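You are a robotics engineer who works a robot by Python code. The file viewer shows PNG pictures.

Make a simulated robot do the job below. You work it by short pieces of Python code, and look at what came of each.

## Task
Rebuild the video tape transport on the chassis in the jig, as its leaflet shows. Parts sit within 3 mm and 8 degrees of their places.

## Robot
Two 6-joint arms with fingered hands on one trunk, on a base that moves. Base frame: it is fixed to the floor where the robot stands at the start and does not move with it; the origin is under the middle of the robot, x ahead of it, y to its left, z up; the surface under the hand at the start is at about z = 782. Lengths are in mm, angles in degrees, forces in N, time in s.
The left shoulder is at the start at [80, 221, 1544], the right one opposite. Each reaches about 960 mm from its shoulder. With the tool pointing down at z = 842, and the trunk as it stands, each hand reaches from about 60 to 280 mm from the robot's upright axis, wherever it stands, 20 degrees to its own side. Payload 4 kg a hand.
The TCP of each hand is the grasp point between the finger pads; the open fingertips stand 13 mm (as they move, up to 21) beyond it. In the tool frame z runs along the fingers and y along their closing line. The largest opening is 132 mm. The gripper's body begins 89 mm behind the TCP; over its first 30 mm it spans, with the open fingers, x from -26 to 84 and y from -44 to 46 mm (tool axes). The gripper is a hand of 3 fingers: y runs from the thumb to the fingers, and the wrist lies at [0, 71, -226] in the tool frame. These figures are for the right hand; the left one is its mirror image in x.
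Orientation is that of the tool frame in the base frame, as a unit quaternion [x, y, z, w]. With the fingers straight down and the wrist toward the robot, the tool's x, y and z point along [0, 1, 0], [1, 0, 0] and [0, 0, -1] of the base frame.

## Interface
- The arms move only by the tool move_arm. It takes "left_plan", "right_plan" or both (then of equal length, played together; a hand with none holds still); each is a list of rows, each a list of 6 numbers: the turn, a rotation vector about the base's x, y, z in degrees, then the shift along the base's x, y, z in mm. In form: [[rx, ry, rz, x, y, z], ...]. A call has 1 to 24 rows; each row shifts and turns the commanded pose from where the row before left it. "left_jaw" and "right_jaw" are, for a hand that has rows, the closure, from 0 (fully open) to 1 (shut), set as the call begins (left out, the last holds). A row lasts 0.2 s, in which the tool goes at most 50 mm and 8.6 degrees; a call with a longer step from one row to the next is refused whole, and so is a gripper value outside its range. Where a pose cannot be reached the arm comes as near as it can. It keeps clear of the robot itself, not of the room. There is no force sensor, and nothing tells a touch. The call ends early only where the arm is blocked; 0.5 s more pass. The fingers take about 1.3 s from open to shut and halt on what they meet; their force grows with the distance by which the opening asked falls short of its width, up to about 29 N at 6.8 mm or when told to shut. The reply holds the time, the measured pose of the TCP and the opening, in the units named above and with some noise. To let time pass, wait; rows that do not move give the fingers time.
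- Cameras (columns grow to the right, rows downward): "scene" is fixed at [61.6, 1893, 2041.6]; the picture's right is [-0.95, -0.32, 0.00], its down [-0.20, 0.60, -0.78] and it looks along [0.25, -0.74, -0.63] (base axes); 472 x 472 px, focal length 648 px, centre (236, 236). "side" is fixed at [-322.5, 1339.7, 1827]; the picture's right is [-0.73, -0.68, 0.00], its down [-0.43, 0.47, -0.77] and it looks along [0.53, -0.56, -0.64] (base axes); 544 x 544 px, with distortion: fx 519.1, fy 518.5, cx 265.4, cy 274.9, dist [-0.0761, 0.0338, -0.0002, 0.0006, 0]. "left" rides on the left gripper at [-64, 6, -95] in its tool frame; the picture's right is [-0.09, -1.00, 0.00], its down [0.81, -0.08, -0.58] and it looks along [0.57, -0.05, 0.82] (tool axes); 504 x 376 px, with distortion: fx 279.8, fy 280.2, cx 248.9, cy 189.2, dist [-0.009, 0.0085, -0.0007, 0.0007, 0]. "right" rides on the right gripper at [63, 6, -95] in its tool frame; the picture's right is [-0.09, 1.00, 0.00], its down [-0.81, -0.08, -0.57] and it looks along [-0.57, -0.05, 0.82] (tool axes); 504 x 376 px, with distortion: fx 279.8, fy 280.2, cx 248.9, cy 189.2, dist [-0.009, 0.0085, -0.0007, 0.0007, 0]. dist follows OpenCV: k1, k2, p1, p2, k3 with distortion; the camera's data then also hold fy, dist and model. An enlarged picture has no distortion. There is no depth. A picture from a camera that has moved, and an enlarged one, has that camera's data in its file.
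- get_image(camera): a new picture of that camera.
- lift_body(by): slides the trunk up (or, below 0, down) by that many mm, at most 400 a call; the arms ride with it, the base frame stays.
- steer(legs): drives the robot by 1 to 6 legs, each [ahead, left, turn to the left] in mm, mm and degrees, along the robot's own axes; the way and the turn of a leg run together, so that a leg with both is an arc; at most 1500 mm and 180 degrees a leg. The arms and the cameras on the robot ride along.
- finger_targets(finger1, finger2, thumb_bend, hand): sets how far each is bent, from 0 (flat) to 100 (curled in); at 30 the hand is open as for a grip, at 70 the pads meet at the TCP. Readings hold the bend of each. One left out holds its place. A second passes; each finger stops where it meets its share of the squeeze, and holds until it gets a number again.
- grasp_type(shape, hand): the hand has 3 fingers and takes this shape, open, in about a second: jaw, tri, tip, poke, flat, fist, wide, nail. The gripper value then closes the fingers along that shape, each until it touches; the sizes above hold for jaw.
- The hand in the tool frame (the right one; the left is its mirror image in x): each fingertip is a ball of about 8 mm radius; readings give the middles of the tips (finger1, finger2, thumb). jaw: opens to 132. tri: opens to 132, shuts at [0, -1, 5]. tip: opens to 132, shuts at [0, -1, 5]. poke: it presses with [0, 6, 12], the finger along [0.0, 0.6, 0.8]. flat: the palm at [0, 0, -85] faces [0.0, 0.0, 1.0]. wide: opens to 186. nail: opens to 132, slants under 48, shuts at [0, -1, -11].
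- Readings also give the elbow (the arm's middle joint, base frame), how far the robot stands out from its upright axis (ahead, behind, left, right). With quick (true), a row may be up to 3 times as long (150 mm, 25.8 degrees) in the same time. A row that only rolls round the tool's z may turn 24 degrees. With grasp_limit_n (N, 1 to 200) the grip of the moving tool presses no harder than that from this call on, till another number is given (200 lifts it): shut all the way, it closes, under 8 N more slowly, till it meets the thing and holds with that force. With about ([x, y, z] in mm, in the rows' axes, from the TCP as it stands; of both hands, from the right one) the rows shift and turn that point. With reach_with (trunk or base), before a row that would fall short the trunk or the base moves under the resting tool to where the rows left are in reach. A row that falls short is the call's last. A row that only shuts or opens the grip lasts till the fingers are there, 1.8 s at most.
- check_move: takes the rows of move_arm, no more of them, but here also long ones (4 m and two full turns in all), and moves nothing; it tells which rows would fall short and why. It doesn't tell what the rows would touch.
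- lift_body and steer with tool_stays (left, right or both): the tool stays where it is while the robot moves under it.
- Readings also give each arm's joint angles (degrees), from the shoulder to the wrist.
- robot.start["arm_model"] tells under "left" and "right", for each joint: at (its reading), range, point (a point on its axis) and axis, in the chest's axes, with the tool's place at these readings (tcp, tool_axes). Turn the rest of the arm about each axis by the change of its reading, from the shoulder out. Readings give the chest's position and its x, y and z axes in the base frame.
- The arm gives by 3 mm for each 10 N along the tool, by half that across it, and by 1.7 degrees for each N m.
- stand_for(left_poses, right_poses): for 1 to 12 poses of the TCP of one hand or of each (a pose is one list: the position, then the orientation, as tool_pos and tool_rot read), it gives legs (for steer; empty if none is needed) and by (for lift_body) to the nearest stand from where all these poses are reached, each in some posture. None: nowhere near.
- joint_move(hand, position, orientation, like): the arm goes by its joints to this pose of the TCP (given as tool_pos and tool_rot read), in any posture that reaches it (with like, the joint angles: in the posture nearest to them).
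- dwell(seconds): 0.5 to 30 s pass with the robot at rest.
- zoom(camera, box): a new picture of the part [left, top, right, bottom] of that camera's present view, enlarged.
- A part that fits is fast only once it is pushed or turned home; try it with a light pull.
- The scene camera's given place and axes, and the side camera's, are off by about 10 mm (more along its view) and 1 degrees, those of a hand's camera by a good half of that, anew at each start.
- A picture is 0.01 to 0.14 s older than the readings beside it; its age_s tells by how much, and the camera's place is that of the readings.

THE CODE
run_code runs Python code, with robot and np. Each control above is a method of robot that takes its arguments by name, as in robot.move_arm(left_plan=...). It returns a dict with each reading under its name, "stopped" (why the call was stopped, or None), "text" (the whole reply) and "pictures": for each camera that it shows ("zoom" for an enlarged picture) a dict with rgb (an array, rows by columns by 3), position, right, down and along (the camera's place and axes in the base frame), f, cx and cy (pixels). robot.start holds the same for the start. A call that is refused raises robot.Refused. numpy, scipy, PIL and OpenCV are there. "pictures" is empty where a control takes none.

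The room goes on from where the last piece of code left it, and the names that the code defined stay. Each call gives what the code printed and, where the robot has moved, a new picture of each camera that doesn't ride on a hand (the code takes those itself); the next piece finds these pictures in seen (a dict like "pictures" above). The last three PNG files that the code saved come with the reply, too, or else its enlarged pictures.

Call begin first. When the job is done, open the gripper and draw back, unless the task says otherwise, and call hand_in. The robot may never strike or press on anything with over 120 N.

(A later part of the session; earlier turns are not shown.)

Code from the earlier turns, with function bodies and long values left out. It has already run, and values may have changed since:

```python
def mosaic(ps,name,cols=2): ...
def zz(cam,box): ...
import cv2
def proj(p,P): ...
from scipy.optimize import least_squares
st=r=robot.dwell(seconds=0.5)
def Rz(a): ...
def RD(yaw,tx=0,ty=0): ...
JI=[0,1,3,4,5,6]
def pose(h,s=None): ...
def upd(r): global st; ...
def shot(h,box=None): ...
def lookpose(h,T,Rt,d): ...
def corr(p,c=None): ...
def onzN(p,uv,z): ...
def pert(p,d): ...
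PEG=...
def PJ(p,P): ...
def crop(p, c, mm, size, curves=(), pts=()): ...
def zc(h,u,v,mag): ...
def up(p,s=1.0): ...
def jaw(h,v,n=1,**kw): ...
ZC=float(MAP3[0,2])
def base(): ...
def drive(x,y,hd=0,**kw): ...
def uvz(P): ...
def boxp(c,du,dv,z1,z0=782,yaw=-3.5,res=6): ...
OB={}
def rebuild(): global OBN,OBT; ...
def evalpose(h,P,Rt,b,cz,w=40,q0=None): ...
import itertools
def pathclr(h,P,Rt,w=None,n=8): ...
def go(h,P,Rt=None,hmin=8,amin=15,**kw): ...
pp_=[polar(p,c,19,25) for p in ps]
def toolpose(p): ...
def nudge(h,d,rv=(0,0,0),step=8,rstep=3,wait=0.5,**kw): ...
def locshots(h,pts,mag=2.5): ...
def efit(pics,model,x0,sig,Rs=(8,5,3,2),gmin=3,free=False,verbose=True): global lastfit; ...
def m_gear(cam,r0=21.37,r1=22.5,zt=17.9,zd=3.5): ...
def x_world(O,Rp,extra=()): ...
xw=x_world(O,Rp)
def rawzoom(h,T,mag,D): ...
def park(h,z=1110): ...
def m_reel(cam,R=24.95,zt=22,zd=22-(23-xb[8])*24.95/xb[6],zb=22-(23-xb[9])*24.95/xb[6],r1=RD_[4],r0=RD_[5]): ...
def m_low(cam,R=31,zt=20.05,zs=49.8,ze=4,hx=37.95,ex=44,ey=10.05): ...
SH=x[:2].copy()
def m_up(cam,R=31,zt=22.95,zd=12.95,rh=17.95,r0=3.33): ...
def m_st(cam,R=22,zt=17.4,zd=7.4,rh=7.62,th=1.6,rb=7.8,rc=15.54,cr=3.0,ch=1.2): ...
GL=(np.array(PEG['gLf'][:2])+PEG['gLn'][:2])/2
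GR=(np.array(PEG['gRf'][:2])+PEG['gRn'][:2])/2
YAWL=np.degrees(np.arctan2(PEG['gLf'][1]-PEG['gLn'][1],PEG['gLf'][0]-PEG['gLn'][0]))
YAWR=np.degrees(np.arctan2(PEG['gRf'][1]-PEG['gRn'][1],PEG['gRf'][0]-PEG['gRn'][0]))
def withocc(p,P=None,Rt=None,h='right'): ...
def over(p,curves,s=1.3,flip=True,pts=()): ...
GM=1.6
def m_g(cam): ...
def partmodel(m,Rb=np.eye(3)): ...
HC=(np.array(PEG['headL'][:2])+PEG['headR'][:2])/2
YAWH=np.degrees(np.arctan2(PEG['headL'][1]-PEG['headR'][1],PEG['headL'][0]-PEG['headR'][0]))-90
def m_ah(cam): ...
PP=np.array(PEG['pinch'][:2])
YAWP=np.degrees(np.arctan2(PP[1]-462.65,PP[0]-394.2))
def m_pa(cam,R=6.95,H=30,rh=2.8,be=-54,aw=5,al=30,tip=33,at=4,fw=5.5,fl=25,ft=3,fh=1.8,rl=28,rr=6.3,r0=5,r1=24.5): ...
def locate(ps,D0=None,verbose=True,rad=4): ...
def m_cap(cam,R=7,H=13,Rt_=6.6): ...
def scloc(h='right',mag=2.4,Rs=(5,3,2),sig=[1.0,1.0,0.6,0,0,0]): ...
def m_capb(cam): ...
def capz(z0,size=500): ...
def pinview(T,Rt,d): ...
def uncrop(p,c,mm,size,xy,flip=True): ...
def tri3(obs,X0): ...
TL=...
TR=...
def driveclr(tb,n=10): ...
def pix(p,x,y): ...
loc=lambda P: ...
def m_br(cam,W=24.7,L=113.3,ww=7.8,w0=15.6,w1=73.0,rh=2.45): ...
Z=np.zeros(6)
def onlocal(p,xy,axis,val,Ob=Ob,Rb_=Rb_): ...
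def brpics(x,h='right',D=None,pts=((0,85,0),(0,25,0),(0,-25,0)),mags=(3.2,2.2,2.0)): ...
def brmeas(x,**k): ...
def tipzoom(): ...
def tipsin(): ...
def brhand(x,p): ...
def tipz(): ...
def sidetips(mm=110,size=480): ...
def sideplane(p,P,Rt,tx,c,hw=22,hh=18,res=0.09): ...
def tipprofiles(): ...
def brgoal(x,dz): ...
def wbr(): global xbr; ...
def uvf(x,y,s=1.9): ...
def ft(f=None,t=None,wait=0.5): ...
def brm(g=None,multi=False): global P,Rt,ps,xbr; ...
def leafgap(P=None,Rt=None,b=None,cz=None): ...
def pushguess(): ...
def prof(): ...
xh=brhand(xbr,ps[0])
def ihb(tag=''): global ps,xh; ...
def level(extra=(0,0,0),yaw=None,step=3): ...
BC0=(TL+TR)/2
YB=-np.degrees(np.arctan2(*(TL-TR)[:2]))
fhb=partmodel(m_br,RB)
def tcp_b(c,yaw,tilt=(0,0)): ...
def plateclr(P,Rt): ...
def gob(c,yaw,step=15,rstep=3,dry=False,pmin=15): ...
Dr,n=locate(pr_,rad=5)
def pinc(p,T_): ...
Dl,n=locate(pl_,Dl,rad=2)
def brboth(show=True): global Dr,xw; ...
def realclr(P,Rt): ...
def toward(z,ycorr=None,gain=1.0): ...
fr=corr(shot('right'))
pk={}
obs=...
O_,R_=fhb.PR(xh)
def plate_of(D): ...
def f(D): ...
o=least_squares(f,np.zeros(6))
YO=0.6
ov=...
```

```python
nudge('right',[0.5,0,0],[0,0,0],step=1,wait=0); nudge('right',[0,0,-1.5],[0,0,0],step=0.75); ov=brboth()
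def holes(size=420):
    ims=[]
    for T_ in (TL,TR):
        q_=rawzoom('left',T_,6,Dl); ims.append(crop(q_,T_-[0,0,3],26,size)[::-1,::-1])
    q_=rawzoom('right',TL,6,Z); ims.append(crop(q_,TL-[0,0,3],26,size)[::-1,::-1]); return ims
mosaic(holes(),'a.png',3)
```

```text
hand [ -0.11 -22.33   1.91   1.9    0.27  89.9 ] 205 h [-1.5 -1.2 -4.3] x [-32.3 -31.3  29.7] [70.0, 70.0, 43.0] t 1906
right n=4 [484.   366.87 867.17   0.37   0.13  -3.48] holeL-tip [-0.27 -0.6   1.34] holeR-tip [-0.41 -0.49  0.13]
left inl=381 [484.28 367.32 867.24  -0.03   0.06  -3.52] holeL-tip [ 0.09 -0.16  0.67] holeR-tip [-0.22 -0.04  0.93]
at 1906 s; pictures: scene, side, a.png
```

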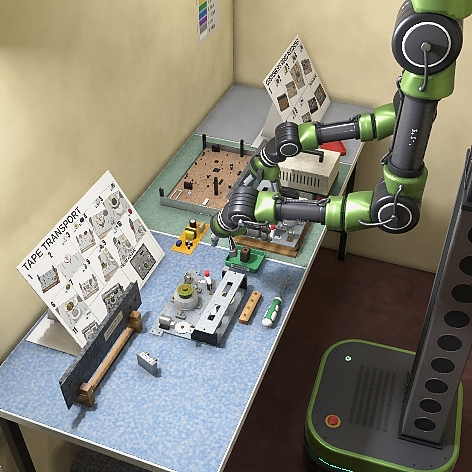

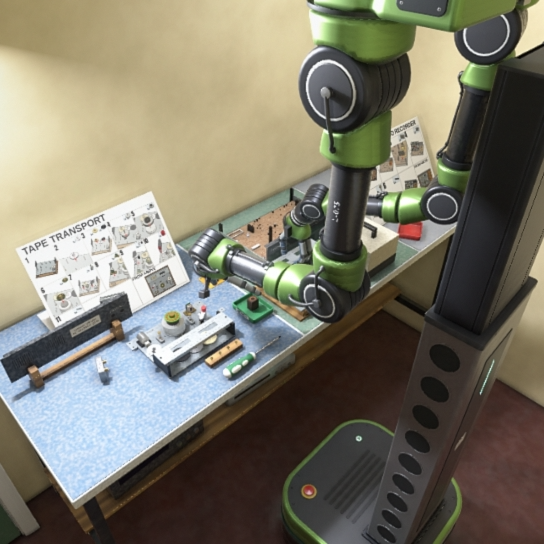

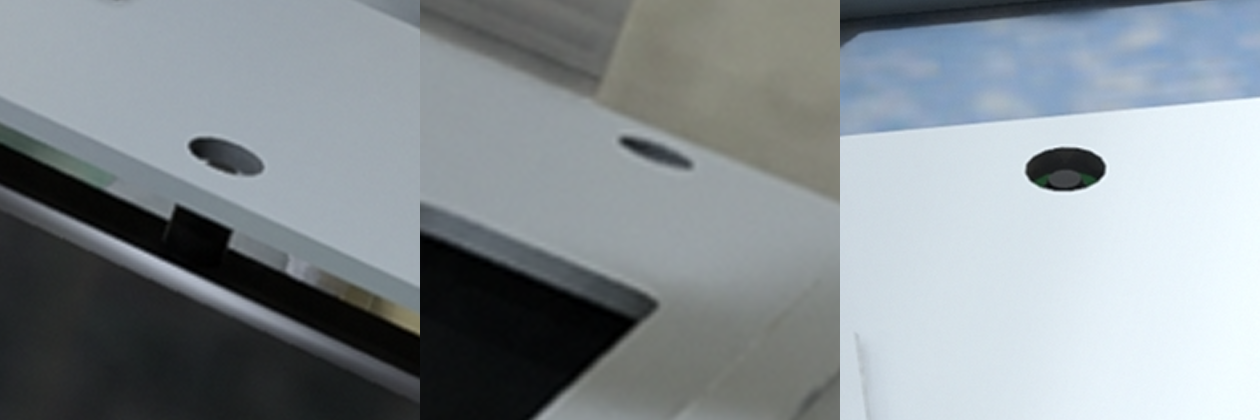

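```python
ims=[]
for zt in (864.8,862.6):
    old=xh.copy(); nudge('right',[0,0,zt-xw[2]],[0,0,0],step=0.8); ov=brboth(); ims+=holes(400)
    if xw[2]-zt>1.0 or np.abs(xh-old)[3:].max()>0.5: print('HALT'); break
mosaic(ims,'a.png',3)
```

```text
hand [ -0.01 -22.32   1.86   1.88   0.04  89.98] 204 h [-1.6 -1.2 -4.3] x [-32.3 -31.3  29.8] [70.0, 70.0, 43.0] t 1908
right n=4 [483.43 366.81 865.72   0.31  -0.34  -3.52] holeL-tip [-0.77 -0.66 -0.17] holeR-tip [-1.05 -0.54 -1.27]
left inl=331 [483.95 367.76 864.47  -0.28   0.05  -3.44] holeL-tip [-0.4   0.29 -2.57] holeR-tip [-0.39  0.39 -1.36]
  hand [ -0.16 -22.33   1.93   2.     0.24  89.91] 212 h [-1.4 -1.1 -4.3] x [-32.3 -31.3  29.7] [70.0, 70.0, 43.0] t 1909
right n=3 [484.91 366.4  862.23   0.03   0.15  -3.31] holeL-tip [ 0.34 -1.05 -4.24] holeR-tip [ 0.81 -0.98 -4.18]
left inl=361 [484.43 367.67 862.72  -0.06   0.06  -3.54] holeL-tip [ 0.27  0.2  -3.91] holeR-tip [-0.09  0.32 -3.52]
at 1909 s; pictures: scene, side, a.png
```

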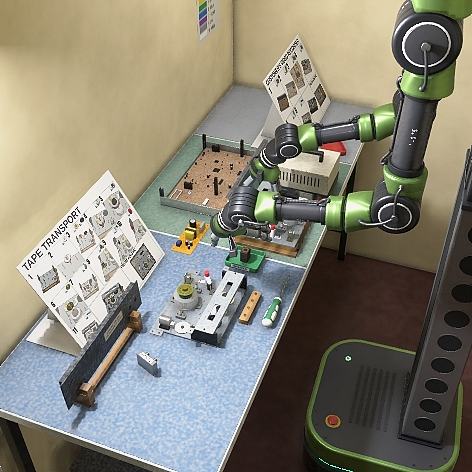

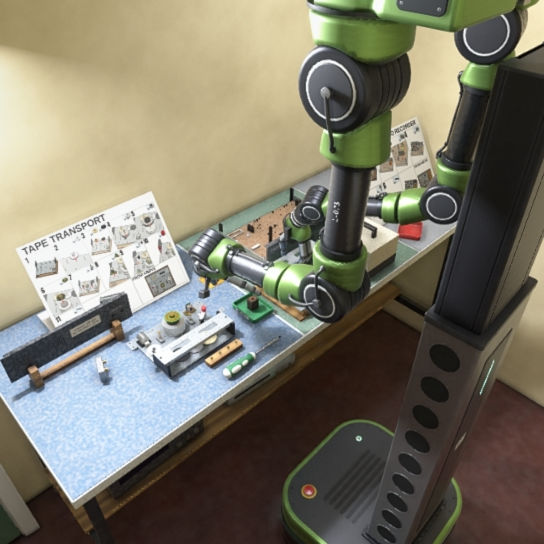

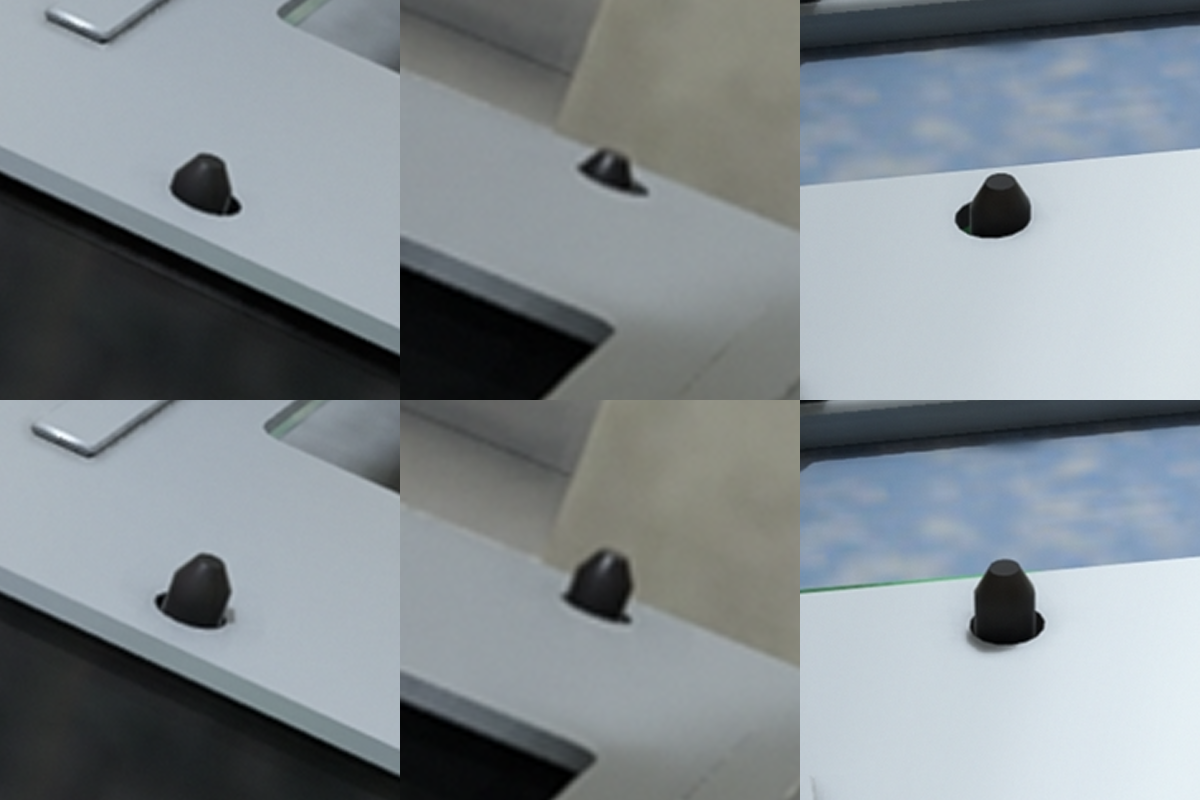

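```python
nudge('right',[0,0,-1.2],[0,0,0],step=0.6); ov=brboth()
nudge('right',[0,0,-1.0],[0,0,0],step=0.5); ov=brboth()
nudge('right',[0,0,0.6],[0,0,0],step=0.6)
ft(63,36); print(st['right_bend'],st['right_fingertips'],realclr(*pose('right')))
mosaic(holes(400)+[up(shot('right'))[:400,52:452]],'a.png',2)
```

```text
hand [ -0.17 -22.27   1.71   2.     0.28  89.91] 216 h [-1.6 -1.4 -4.5] x [-32.2 -31.3  29.8] [70.0, 70.0, 43.0] t 1910
right n=4 [484.03 367.42 862.14  -0.01  -0.11  -3.45] holeL-tip [-0.28 -0.05 -4.37] holeR-tip [-0.33  0.05 -4.21]
left inl=370 [484.31 367.51 862.16  -0.06  -0.09  -3.53] holeL-tip [ 0.14  0.03 -4.44] holeR-tip [-0.21  0.15 -4.12]
  hand [ -0.02 -22.3    1.4    1.89   0.27  89.97] 203 h [-2.  -1.7 -4.8] x [-32.3 -31.3  29.8] [70.0, 70.0, 43.0] t 1911
right n=4 [484.23 367.45 862.13   0.02  -0.07  -3.44] holeL-tip [-0.11 -0.01 -4.32] holeR-tip [-0.1   0.08 -4.29]
left inl=347 [484.53 367.57 862.26  -0.07  -0.08  -3.52] holeL-tip [ 0.34  0.1  -4.38] holeR-tip [ 0.05  0.21 -3.99]
[63.0, 63.0, 36.0] [[12.1, 19.7, 4.9], [-12.6, 19.5, 5.2], [-0.5, -64.3, 3.9]] [(15.4, 'stator'), (18.8, 'up'), (27.6, 'low'), (30.3, 'gear')]
at 1914 s; pictures: scene, side, a.png
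```

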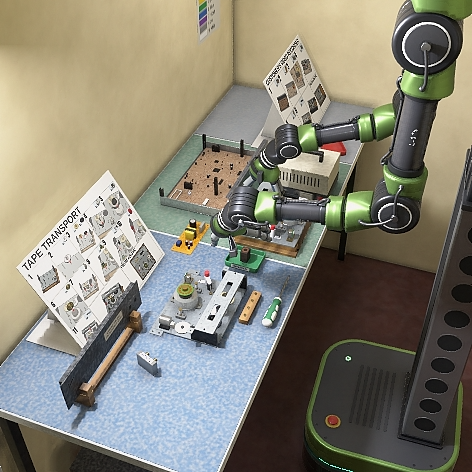

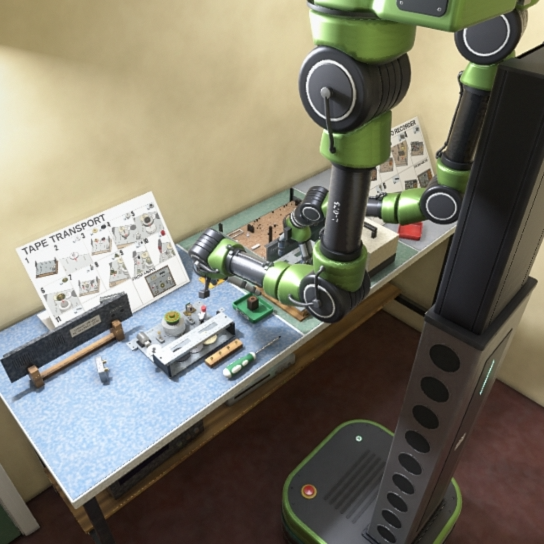

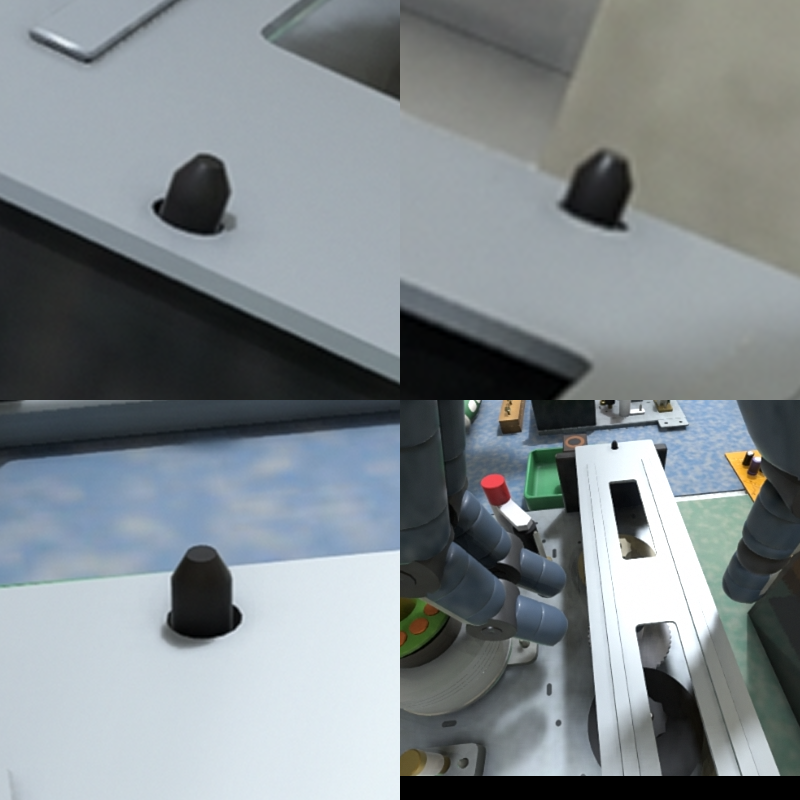

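```python
nudge('right',[0,0,25],[0,0,0],step=6,wait=0); nudge('right',[0,0,70],[0,0,0],step=20)
OB['bridge']=boxp(BC0,50,228,863,852); rebuild()
sideA=rawzoom('left',[430,400,845],2.2,Dl)
print(go('right',[450,350,1010],RD(130,0,0))); upd(robot.grasp_type(shape='jaw',hand='right'))
print(go('left',[420,720,1060],RD(-140,-5,22)))
Rv=RD(92,0,8); print(go('right',lookpose('right',[425,370,835],Rv,290),Rv)); upd(robot.dwell(seconds=0.5))
fu,pp_=locshots('right',[[420,420,ZC],[420,320,ZC]],2.2); Dr,n=locate(pp_,rad=5)
topA=rawzoom('right',[425,370,835],1.7,Dr)
mosaic([up(topA,2)],'a.png',1); mosaic([up(sideA,2)],'b.png',1)
```

```text
((78, 'stator'), (264, 'stator'), 21.1)
((78, 'ref'), (265, 'ref'), 13.5)
Traceback (most recent call last):
  File "code301", line 6, in <module>
    Rv=RD(92,0,8); print(go('right',lookpose('right',[425,370,835],Rv,290),Rv)); upd(robot.dwell(seconds=0.5))
                         ~~^^^^^^^^^^^^^^^^^^^^^^^^^^^^^^^^^^^^^^^^^^^^^^^^^^^
  File "code40", line 63, in go
    e=goto(h,P,Rt,**kw); return c
  File "code17", line 9, in goto
    if 'every row is in reach' not in c['text']: raise Exception('check: '+c['text'])
                                                 ^^^^^^^^^^^^^^^^^^^^^^^^^^^^^^^^^^^^
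Exception: check: right hand would fall short: row 6 (row 6: joint 5 at its end (1 is at the shoulder); short by 12.0 mm and 4.0 degrees; no clear posture reaches the last pose from here; it does with the base 71.0 mm ahead and 71.0 to the left; it does with the tool turned by [15.0, 1.0, -2.0] degrees about the base axes; with reach_with the robot looks for a place from which the rows are in reach)
right fingertips at the last pose, as now bent (base frame): [[328.0, 449.0, 986.0], [351.0, 451.0, 983.0], [345.0, 300.0, 986.0]]
at 1921 s; pictures: scene, side, 4599_zoom.png
```

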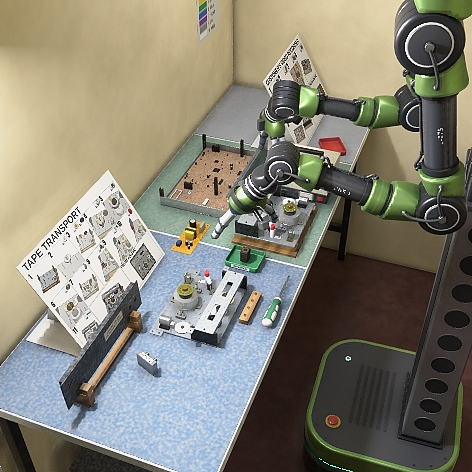

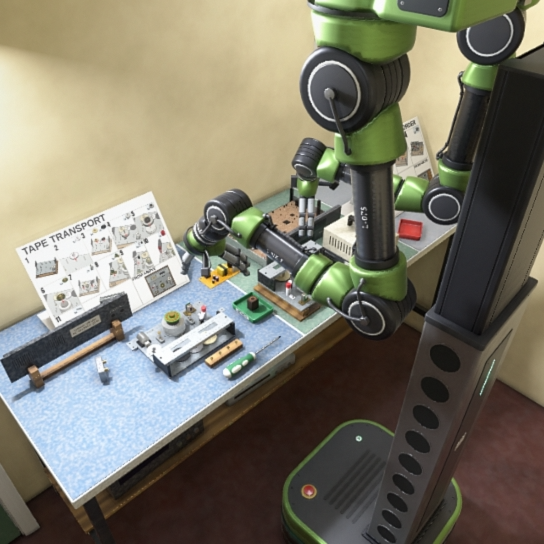

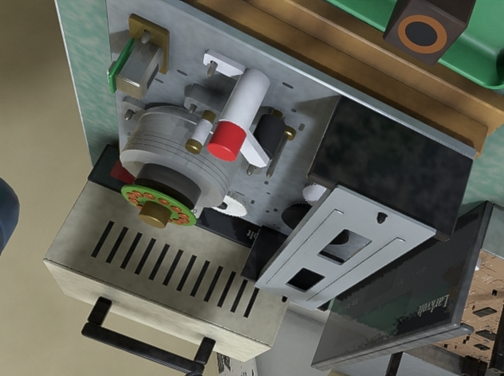

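```python
print(park('left'))
Rv=RD(105,0,-10); print(go('right',lookpose('right',[430,375,835],Rv,280),Rv)); upd(robot.dwell(seconds=0.5))
fu,pp_=locshots('right',[[400,420,ZC],[400,320,ZC]],2.2); Dr,n=locate(pp_,rad=5)
frontA=rawzoom('right',[420,370,840],1.7,Dr)
Rv=RD(125,0,18); print(go('right',lookpose('right',[425,375,835],Rv,300),Rv)); upd(robot.dwell(seconds=0.5))
fu,pp_=locshots('right',[[400,420,ZC],[400,320,ZC]],2.2); Dr,n=locate(pp_,rad=5)
topA=rawzoom('right',[420,370,840],1.55,Dr)
mosaic([up(frontA,2)],'a.png',1); mosaic([up(topA,2)],'b.png',1)
```

```text
((211, 'panel'), (399, 'tools'), 13.4)
((78, 'stab'), (272, 'stator'), 21.8)
locate n 15 [0, 2, 4, 7, 10, 12, 13, 16, 17, 19, 29, 32, 100, 101, 102] D [ 0.1  -0.01 -0.11 -1.17  1.17  0.44] rms 0.63 sd [0.1  0.14 0.13]
((84, 'stab'), (276, 'stator'), 9.4)
locate n 19 [0, 2, 4, 7, 10, 12, 13, 14, 16, 17, 18, 19, 20, 29, 102, 107, 108, 109, 110] D [ 0.34 -0.16 -0.13 -0.88  0.28 -0.13] rms 0.63 sd [0.12 0.11 0.11]
at 1927 s; pictures: scene, side, a.png, b.png
```

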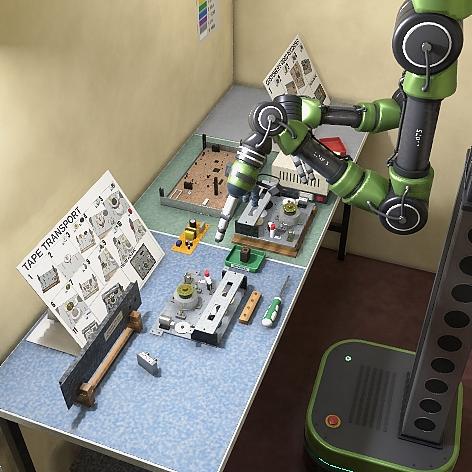

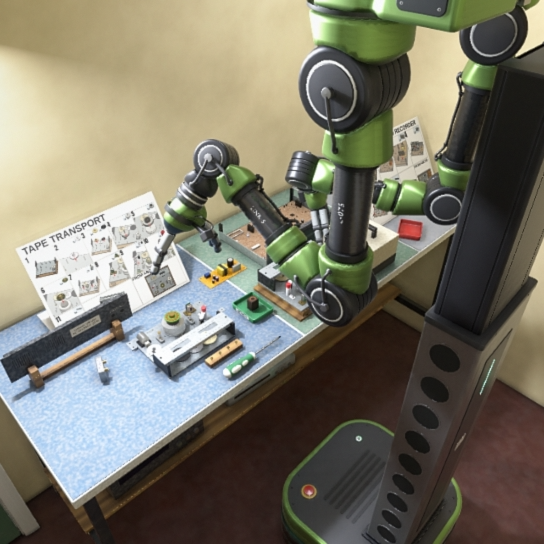

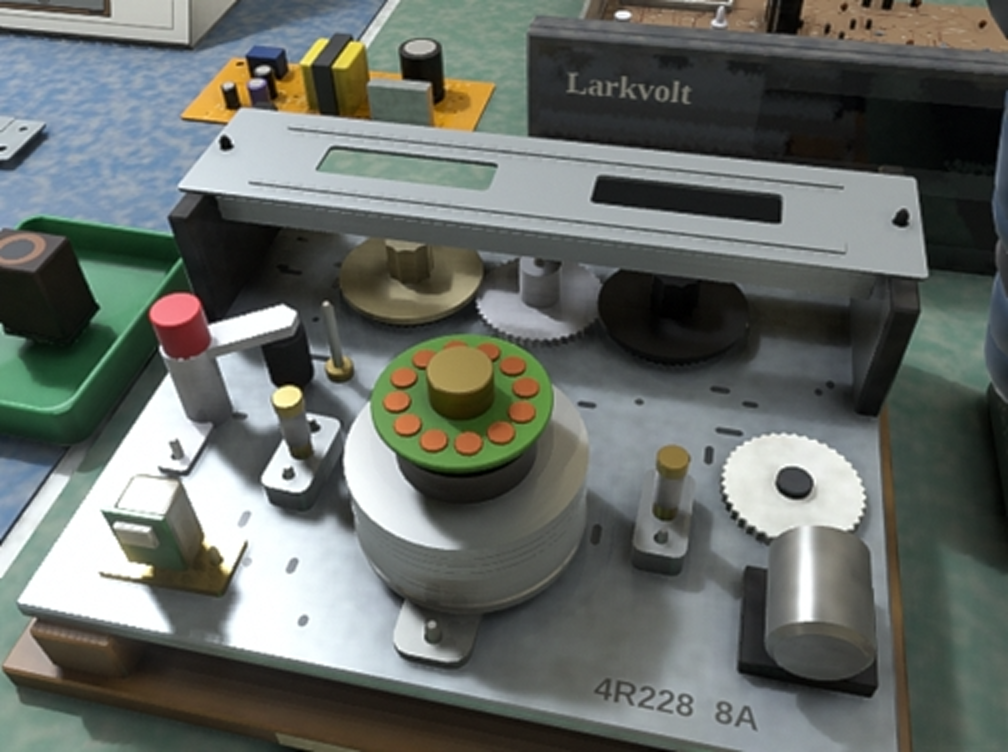

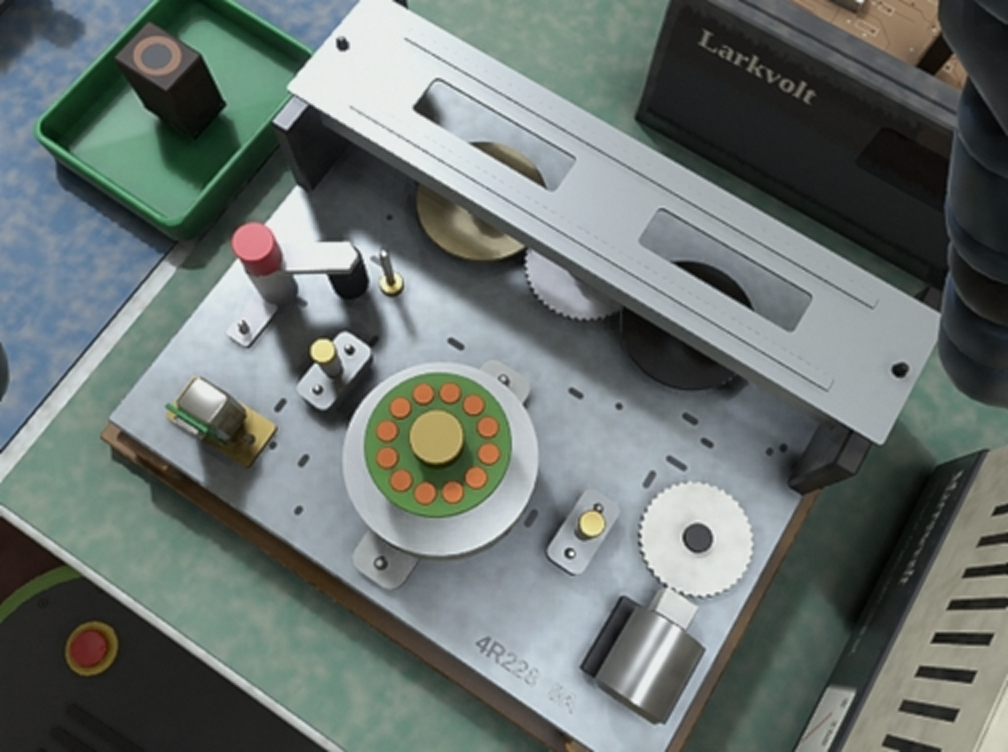

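```python
b=base(); print(go('right',[b[0]+430,b[1]-200,1050],RD(110,0,0))); print(park('right'))
v=OB['leaf1']; print(v.min(0),v.max(0)); v=OB['ref']; print(v.min(0),v.max(0))
a=zz('side',[10,185,195,335]); 
s1=zz('scene',[150,255,260,365]); s2=zz('scene',[225,165,325,265])
mosaic([s1,s2],'a.png')
Tleaf=OB['leaf1'][OB['leaf1'][:,2]>800].mean(0); print(Tleaf)
b=base(); out=[]
for yw,tx,ty,d in itertools.product((-90,-75,-60),(-10,0,10),(15,25,35),(380,440)):
    Rl=RD(yw,tx,ty); P_=lookpose('left',Tleaf,Rl,d); r=evalpose('left',P_,Rl,b,st['chest position'][2],100,np.array(st['left_joint angles'])[JI])
    if r and r['mg']>5: out.append((min(r['hand'][0],r['arm'][0],r['mg']*6),yw,tx,ty,d,np.round(P_),r['mg'],r['hand'],r['arm']))
out.sort(key=lambda t:-t[0])
for o in out[:6]: print(*o)
```

```text
((130, 'stator'), (290, 'stab'), 10.1)
((146, 'stab'), (299, 'stab'), 13.2)
[709.88 582.28 782.  ] [ 927.53 1017.21 1050.  ]
[430. 610. 782.] [625. 905. 848.]
[809.98 766.29 919.79]
162.60000000000002 -90 -10 25 440 [ 528.  779. 1082.] 27.1 (183, 'panel') (364, 'tools')
161 -90 10 35 440 [ 504.  731. 1026.] 33.6 (161, 'ref') (316, 'ref')
160.8 -90 10 25 380 [ 580.  731. 1047.] 26.8 (170, 'panel') (338, 'tools')
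160 -90 0 35 440 [ 504.  750. 1030.] 37.7 (160, 'panel') (334, 'ref')
158 -90 0 25 380 [ 580.  753. 1052.] 29.8 (158, 'panel') (344, 'tools')
149 -90 -10 35 440 [ 504.  770. 1031.] 35.6 (149, 'panel') (345, 'ref')
at 1930 s; pictures: scene, side, a.png
```

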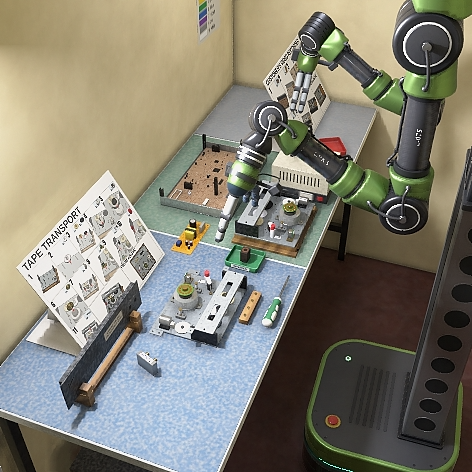

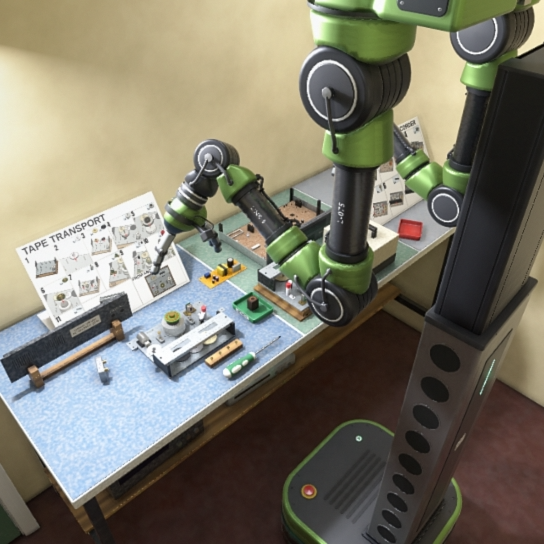

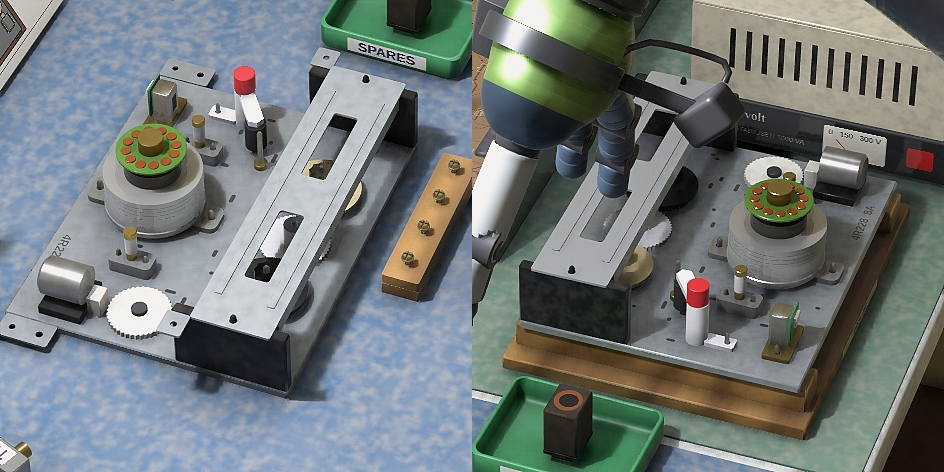

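```python
Rl=RD(-90,0,30); print(go('left',lookpose('left',Tleaf+[0,15,10],Rl,440),Rl)); upd(robot.dwell(seconds=0.5))
f=corr(shot('left'))
v=OB['leaf1']; 
L1=rawzoom('left',Tleaf+[0,15,5],1.55,Z)
mosaic([up(L1,2)],'a.png',1)
q1=zc('left',*proj(f,[745,650,835]),4.2); q2=zc('left',*proj(f,[790,870,840]),3.2)
mosaic([up(q1,1.2),up(q2,1.2)],'b.png')
```

```text
((183, 'panel'), (364, 'tools'), 16.0)
at 1932 s; pictures: scene, side, a.png, b.png
```

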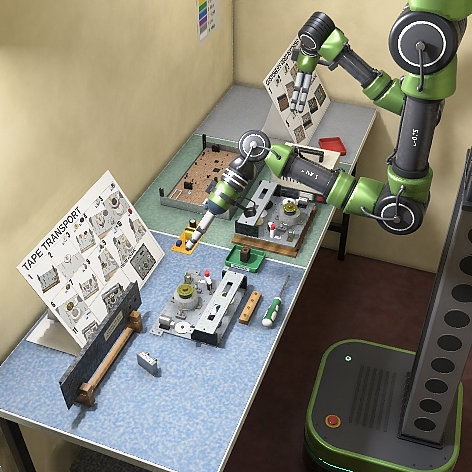

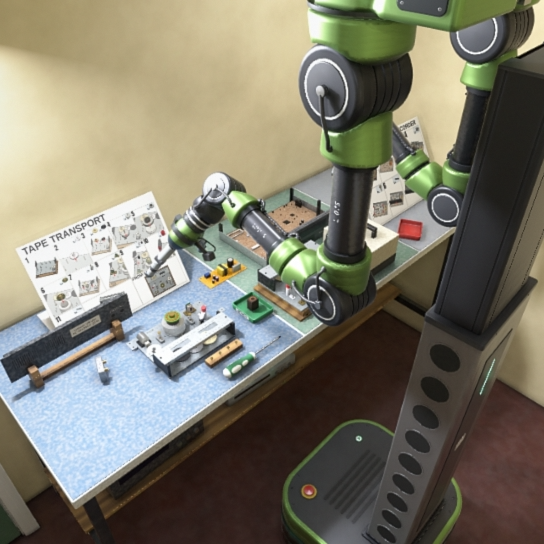

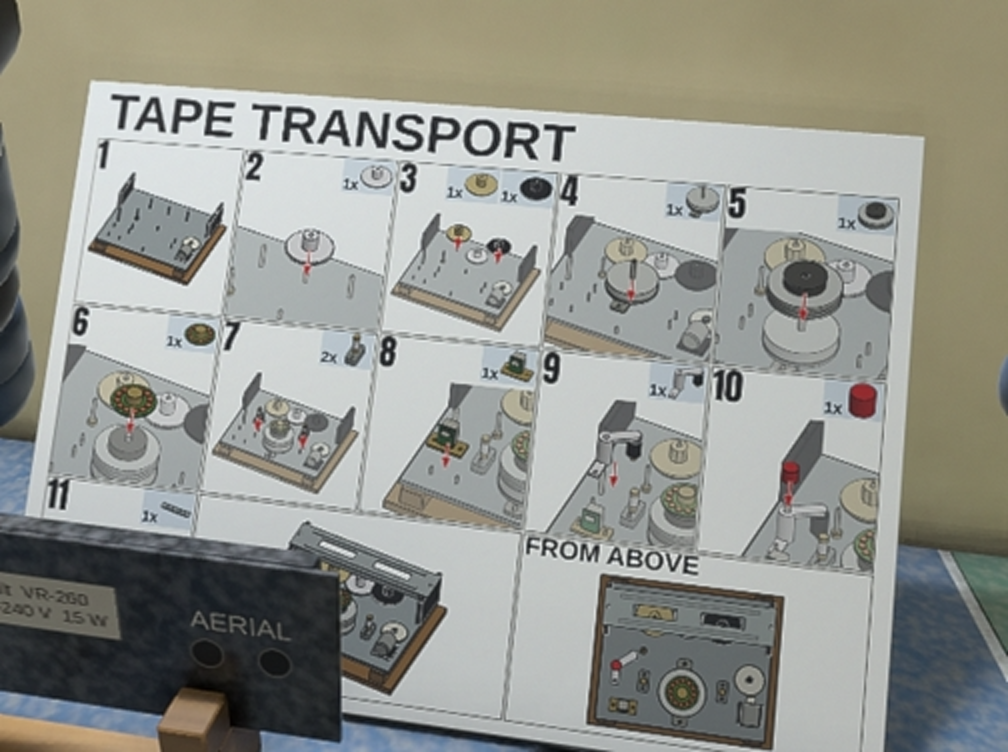

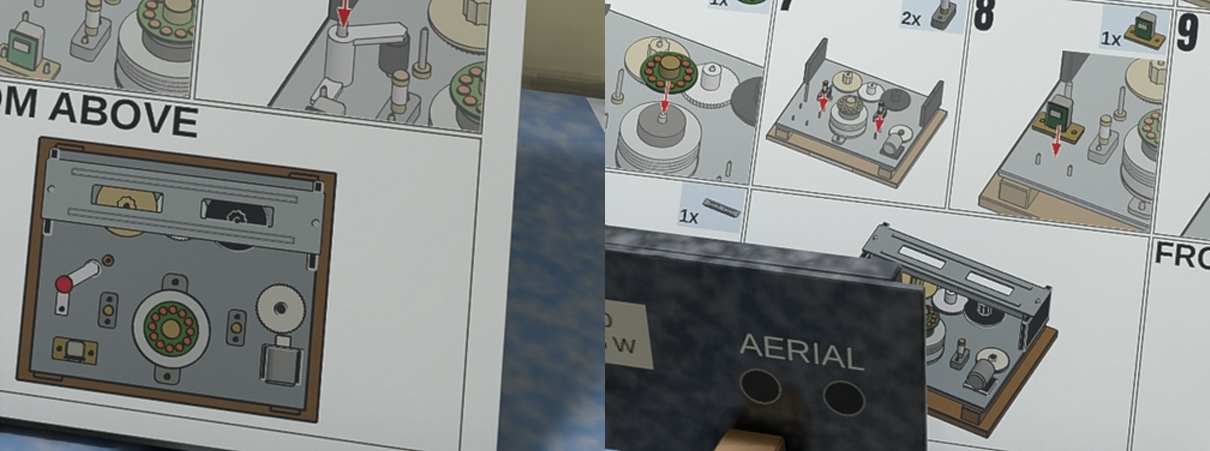

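```python
Ts=np.array([530,760,815.]); b=base(); out=[]
sp=[]
for Rl,d in ((RD(-100,0,-5),300),(RD(-150,-10,25),330)):
    P_=lookpose('left',Ts,Rl,d); print(P_,pathclr('left',P_,Rl))
    print(go('left',P_,Rl)); upd(robot.dwell(seconds=0.5)); sp.append(rawzoom('left',Ts,1.7,Z))
mosaic([up(sp[0],2)],'a.png',1); mosaic([up(sp[1],2)],'b.png',1)
```

```text
[436.41 767.36 974.78] ((125, 'ref'), (315, 'ref'), 20.4)
((125, 'ref'), (315, 'ref'), 20.4)
[443.74 925.79 921.92] ((61, 'panel'), (273, 'panel'), -19.1)
Traceback (most recent call last):
  File "code305", line 5, in <module>
    print(go('left',P_,Rl)); upd(robot.dwell(seconds=0.5)); sp.append(rawzoom('left',Ts,1.7,Z))
          ~~^^^^^^^^^^^^^^
  File "code40", line 63, in go
    e=goto(h,P,Rt,**kw); return c
  File "code17", line 9, in goto
    if 'every row is in reach' not in c['text']: raise Exception('check: '+c['text'])
                                                 ^^^^^^^^^^^^^^^^^^^^^^^^^^^^^^^^^^^^
Exception: check: left hand would fall short: row 8, 9 (row 8: joint 6 at its end (1 is at the shoulder); short by 11.0 mm and 4.0 degrees; another posture of the arm reaches the last pose; with reach_with the robot looks for a place from which the rows are in reach)
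left fingertips at the last pose, as now bent (base frame): [[376.0, 896.0, 924.0], [388.0, 878.0, 934.0], [509.0, 962.0, 905.0]]
at 1935 s; pictures: scene, side, 4647_zoom.png
```

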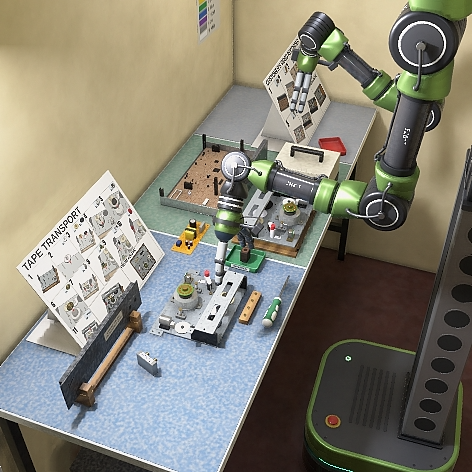

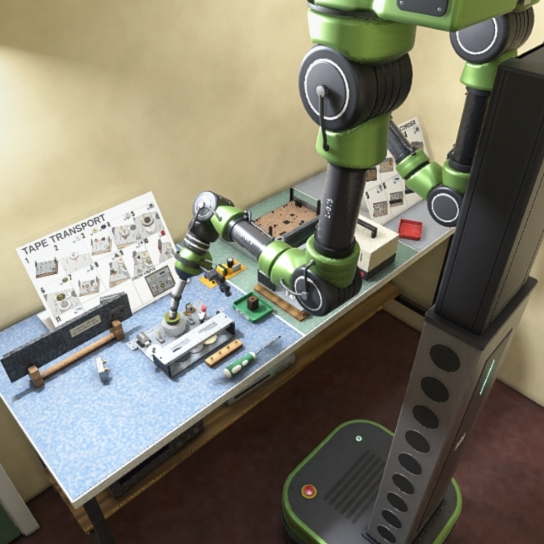

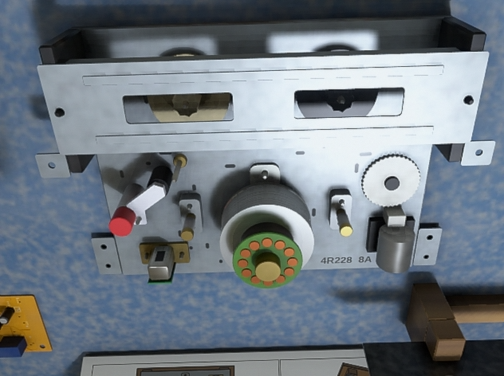

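```python
p0=sp[0]
best=None
for zs in np.arange(826,850,0.5):
    A=onzN(p0,np.array([[59,113],[471,101]]),zs); d=abs(np.linalg.norm(A[0]-A[1])-215.2)
    if best is None or d<best[0]: best=(d,zs,A)
_,zs,A=best; print(zs,A)
ang=np.degrees(np.arctan2(*(TL-TR)[1::-1])-np.arctan2(*(A[0]-A[1])[1::-1])); Rm=Rz(ang); tm=(TL+TR)/2-Rm@A.mean(0)
def tomine(p):
    q={k:v for k,v in p.items() if k not in('_f','P')}; q['position']=Rm@p['position']+tm
    for k in('right','down','along'): q[k]=Rm@p[k]
    return q
inv=lambda X:Rm.T@(np.array(X,float)-tm)
qs=[tomine(rawzoom('left',inv(X),3.2,Z)) for X in ([410,430,830],[410,320,830])]
Ds,n=locate(qs,rad=6)
qq=[pert(q_,Ds) for q_ in qs]
print([ (k,np.round(globals()[k],2)) for k in ('SH','GL','GR','HC','PP','YAWL','YAWR','YAWH','YAWP')])
mosaic([up(q_,1) for q_ in qq],'a.png')
```

```text
836.5 [[463.71 664.7  836.5 ]
 [476.63 879.68 836.5 ]]
locate n 10 [0, 2, 4, 10, 17, 20, 24, 100, 101, 102] D [ 0.03 -0.05 -0.08  0.05 -1.09 -1.61] rms 0.33 sd [0.39 0.5  0.39]
[('SH', array([385.43, 372.92])), ('GL', array([396.15, 424.45])), ('GR', array([389.85, 320.77])), ('HC', array([361.92, 450.72])), ('PP', array([414.15, 461.41])), ('YAWL', np.float64(-3.81)), ('YAWR', np.float64(-3.14)), ('YAWH', np.float64(-3.26)), ('YAWP', np.float64(-3.56))]
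at 1935 s; pictures: a.png
```

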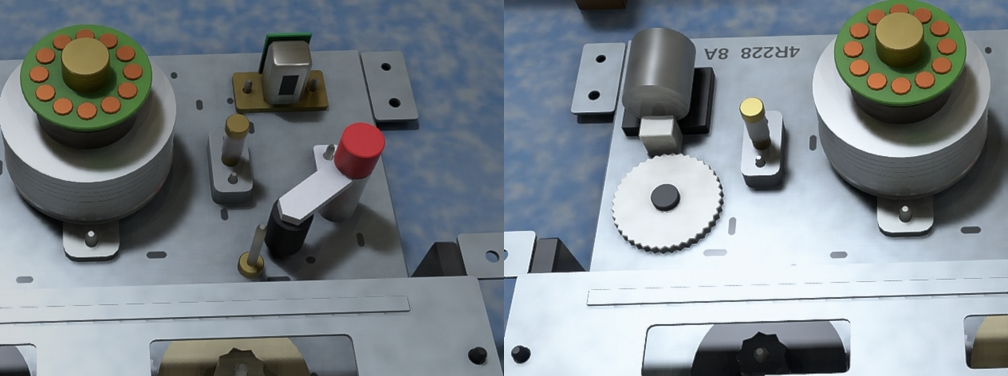

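```python
def gshot(X,mag): return pert(tomine(rawzoom('left',inv(X),mag,Z)),Ds)
items=[('stator',m_st,[*SH,ZC+42.4],0),('upper drum',m_up,[*SH,ZC+20.1],0),('lower drum',m_low,[*SH,ZC],-3.6),('guide L',m_g,[*GL,ZC],YAWL),('guide R',m_g,[*GR,ZC],YAWR),('head',m_ah,[*HC,ZC],YAWH),('pinch arm',m_pa,[*PP,ZC],YAWP),('cap',m_cap,[*PP,ZC+30],0),('bridge',m_br,[*BC0[:2],862.1],YB)]
# fresh views of my build
park('left')
mine=[]
for Rv,d in ((RD(105,0,-10),280),(RD(130,0,15),290)):
    go('right',lookpose('right',[425,385,835],Rv,d),Rv); upd(robot.dwell(seconds=0.5))
    fu,pp_=locshots('right',[[400,420,ZC],[400,320,ZC]],2.2); Dr,n=locate(pp_,rad=5); P,Rt=toolpose(pert(fu,Dr))
    mine.append({nm:withocc(rawzoom('right',np.array(c)+[0,0,10],1.5 if nm=='bridge' else 4,Dr),P,Rt,'right') for nm,m,c,y in items+[('beige',0,[*PEG['beige'][:2],ZC],0),('gear',0,[*PEG['idler'][:2],ZC],0),('black',0,[*PEG['black'][:2],ZC],0)]})
ims=[]
for nm,m,c,y in items+[('beige',m_reel,[*PEG['beige'][:2],ZC],0),('gear',m_gear,[*PEG['idler'][:2],ZC],0),('black',m_reel,[*PEG['black'][:2],ZC],0)]:
    f_=partmodel(m); x0=np.r_[c,0,0,y]; rnd=nm in('stator','upper drum','cap','beige','gear','black')
    try:
        x,_=efit([v[nm] for v in mine],f_,x0,[0.7,0.7,1.5,1,1,0 if rnd else 1],Rs=(6,4,2),gmin=GM,verbose=False)
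        print('%-11s offset'%nm,np.round(x-x0,2),'inl',lastfit['inl'])
    except Exception as e: print(nm,'ERR',e); x=x0
    p=mine[0][nm]; ims.append(cv2.resize(over(p,f_(x0,p),s=1),(336,251),interpolation=cv2.INTER_AREA))
mosaic(ims,'a.png',3)
ims=[]
for nm,m,c,y in items[:8]:
    f_=partmodel(m); x0=np.r_[c,0,0,y]; p=qq[1] if nm in('guide R','upper drum','lower drum') else qq[0]
    x,_=efit([p],f_,x0,[0.15,0.15,2,0,0,0],Rs=(6,4,2),gmin=GM,verbose=False); print('spare %-11s'%nm,np.round(x-x0,2)[:3],'inl',lastfit['inl'])
cur=lambda p:[cv for nm,m,c,y in items[:8] for cv in partmodel(m)(np.r_[c,0,0,y],p)]
mosaic([over(qq[0],cur(qq[0]),s=2)],'b.png',1)
```

```text
locate n 14 [0, 2, 4, 7, 10, 12, 13, 14, 16, 19, 29, 100, 101, 102] D [ 0.11 -0.01 -0.13 -1.3   0.72 -0.15] rms 0.53 sd [0.11 0.14 0.14]
locate n 19 [0, 2, 4, 7, 10, 12, 13, 14, 16, 17, 19, 20, 29, 101, 102, 107, 108, 109, 110] D [ 0.31 -0.2  -0.1  -0.92  0.11 -0.68] rms 0.69 sd [0.11 0.11 0.1 ]
stator      offset [-0.25  0.27  0.6   0.76 -0.43  0.  ] inl 113
upper drum  offset [-0.7   0.06 -0.35 -0.14  0.78  0.  ] inl 165
lower drum  offset [-0.19  0.26  0.34 -0.29  1.62  0.27] inl 95
guide L     offset [-0.2   0.11  0.12  0.21 -0.08 -2.26] inl 197
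guide R     offset [ 0.06  0.7   0.1   0.33 -0.08 -1.4 ] inl 180
head        offset [-0.48  0.13  0.11  0.14 -0.23  1.18] inl 150
pinch arm   offset [-0.22  0.43 -0.14  0.29 -0.51 -0.47] inl 173
cap         offset [ 0.02 -0.26 -0.16  0.27 -0.06  0.  ] inl 72
bridge      offset [-0.22 -0.32  0.19  0.08 -0.48 -0.05] inl 404
beige       offset [ 0.16  0.66 -0.29  0.25  0.17  0.  ] inl 168
gear        offset [ 0.15 -0.28  0.02 -0.84  0.02  0.  ] inl 235
black       offset [-0.34  0.11 -0.34  0.26  0.63  0.  ] inl 131
spare stator      [-2.22  0.36 -1.52] inl 109
spare upper drum  [-1.1   0.32 -0.91] inl 90
spare lower drum  [0.02 0.3  1.06] inl 45
spare guide L     [ 0.04 -0.04  0.21] inl 91
spare guide R     [-0.01  0.27 -0.09] inl 94
spare head        [-0.17 -0.26 -0.01] inl 100
spare pinch arm   [-0.07  0.1  -0.44] inl 84
spare cap         [ 0.05  0.11 -0.12] inl 34
at 1941 s; pictures: scene, side, a.png, b.png
```

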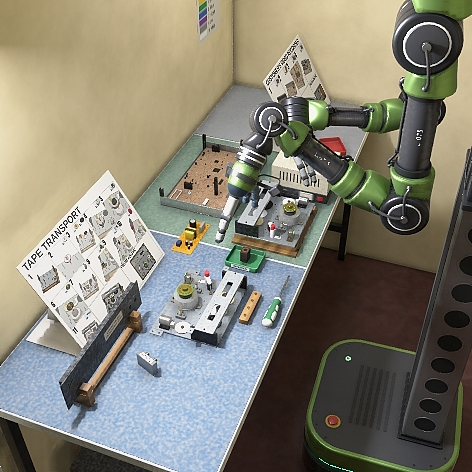

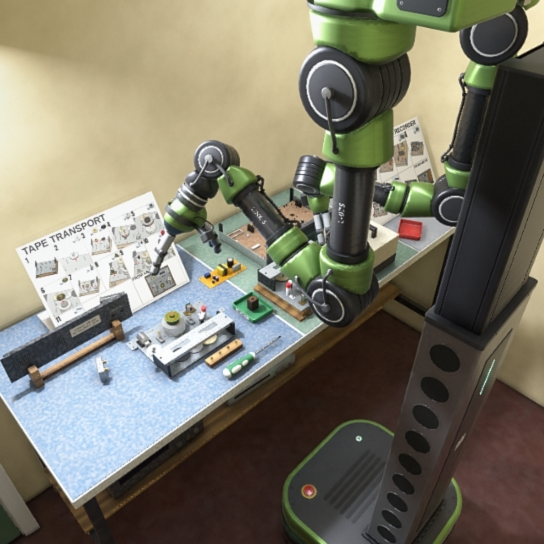

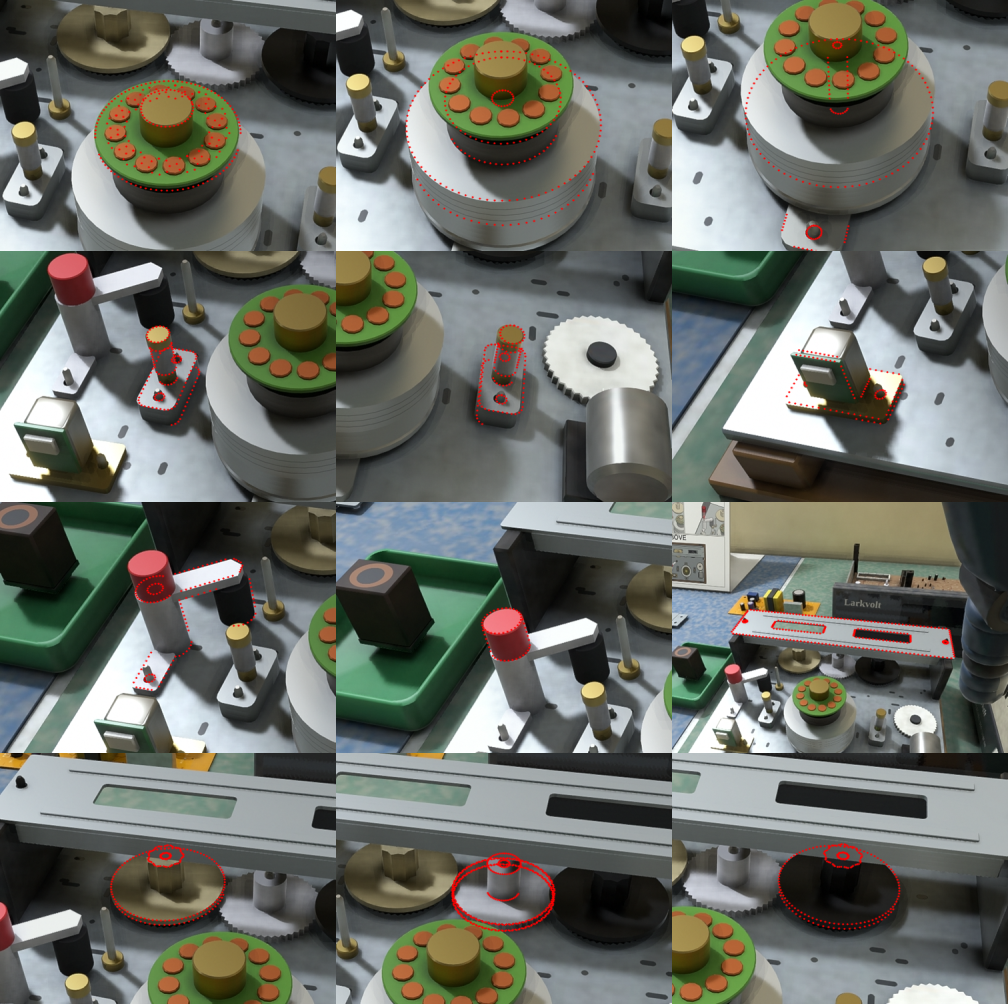

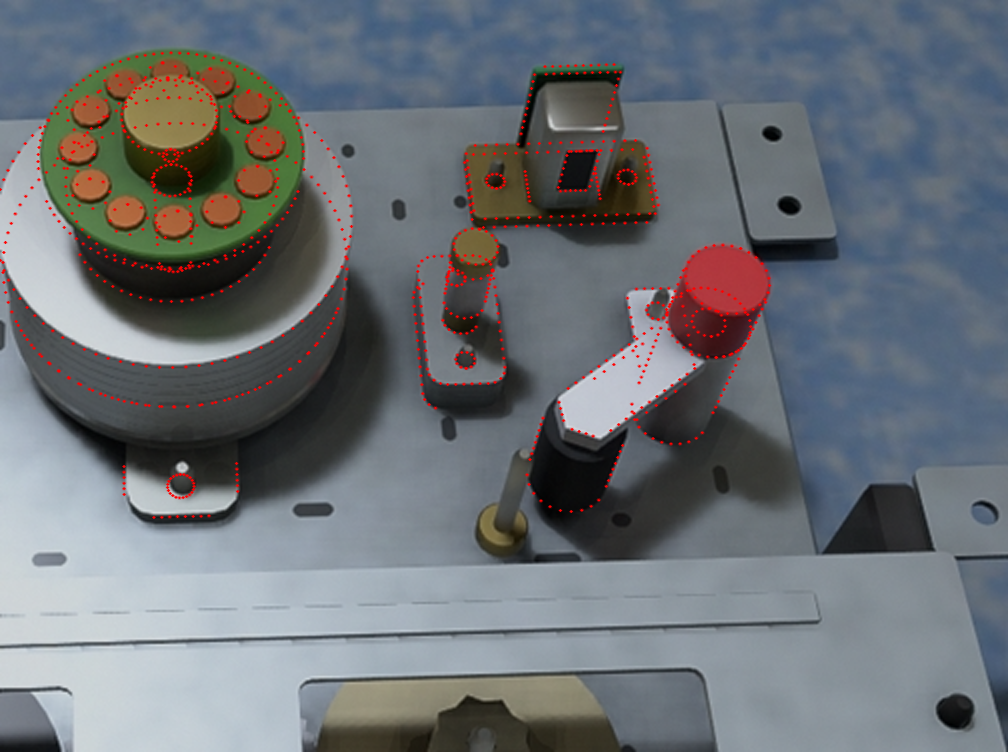

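```python
b=base(); print(go('right',[b[0]+430,b[1]-200,1050],RD(110,0,0))); print(park('right'))
jaw('right',0.0); jaw('left',0.0)
print(driveclr((0,20))); drive(-20,20); upd(robot.dwell(seconds=2))
print(st['left_gripper_width'],st['right_gripper_width'],pose('left')[0],pose('right')[0])
s0=robot.start['pictures']; ims=[]
for cam,box in (('scene',(0,30,400,472)),('side',(0,100,490,500))):
    now=robot.get_image(camera=cam)['pictures'][cam]['rgb']
    for im in (s0[cam]['rgb'],now):
        c=np.asarray(im)[box[1]:box[3],box[0]:box[2]].astype(np.uint8); ims.append(cv2.resize(c,None,fx=1.4,fy=1.4,interpolation=cv2.INTER_CUBIC))
mosaic(ims[:2],'a.png'); mosaic(ims[2:],'b.png')
```

```text
((121, 'stator'), (291, 'stab'), 14.4)
((147, 'stab'), (299, 'stab'), 13.3)
[('left', (228, 'stab'), (310, 'stab')), ('right', (114, 'wall'), (185, 'wall'))]
base [-21.6  26.   -0. ] [-14.4, 26.9, 1580.9]
131.7 132.2 [ 398.8  326.1 1145.4] [ 401.2 -275.  1145.4]
at 1951 s; pictures: scene, side, a.png, b.png
```

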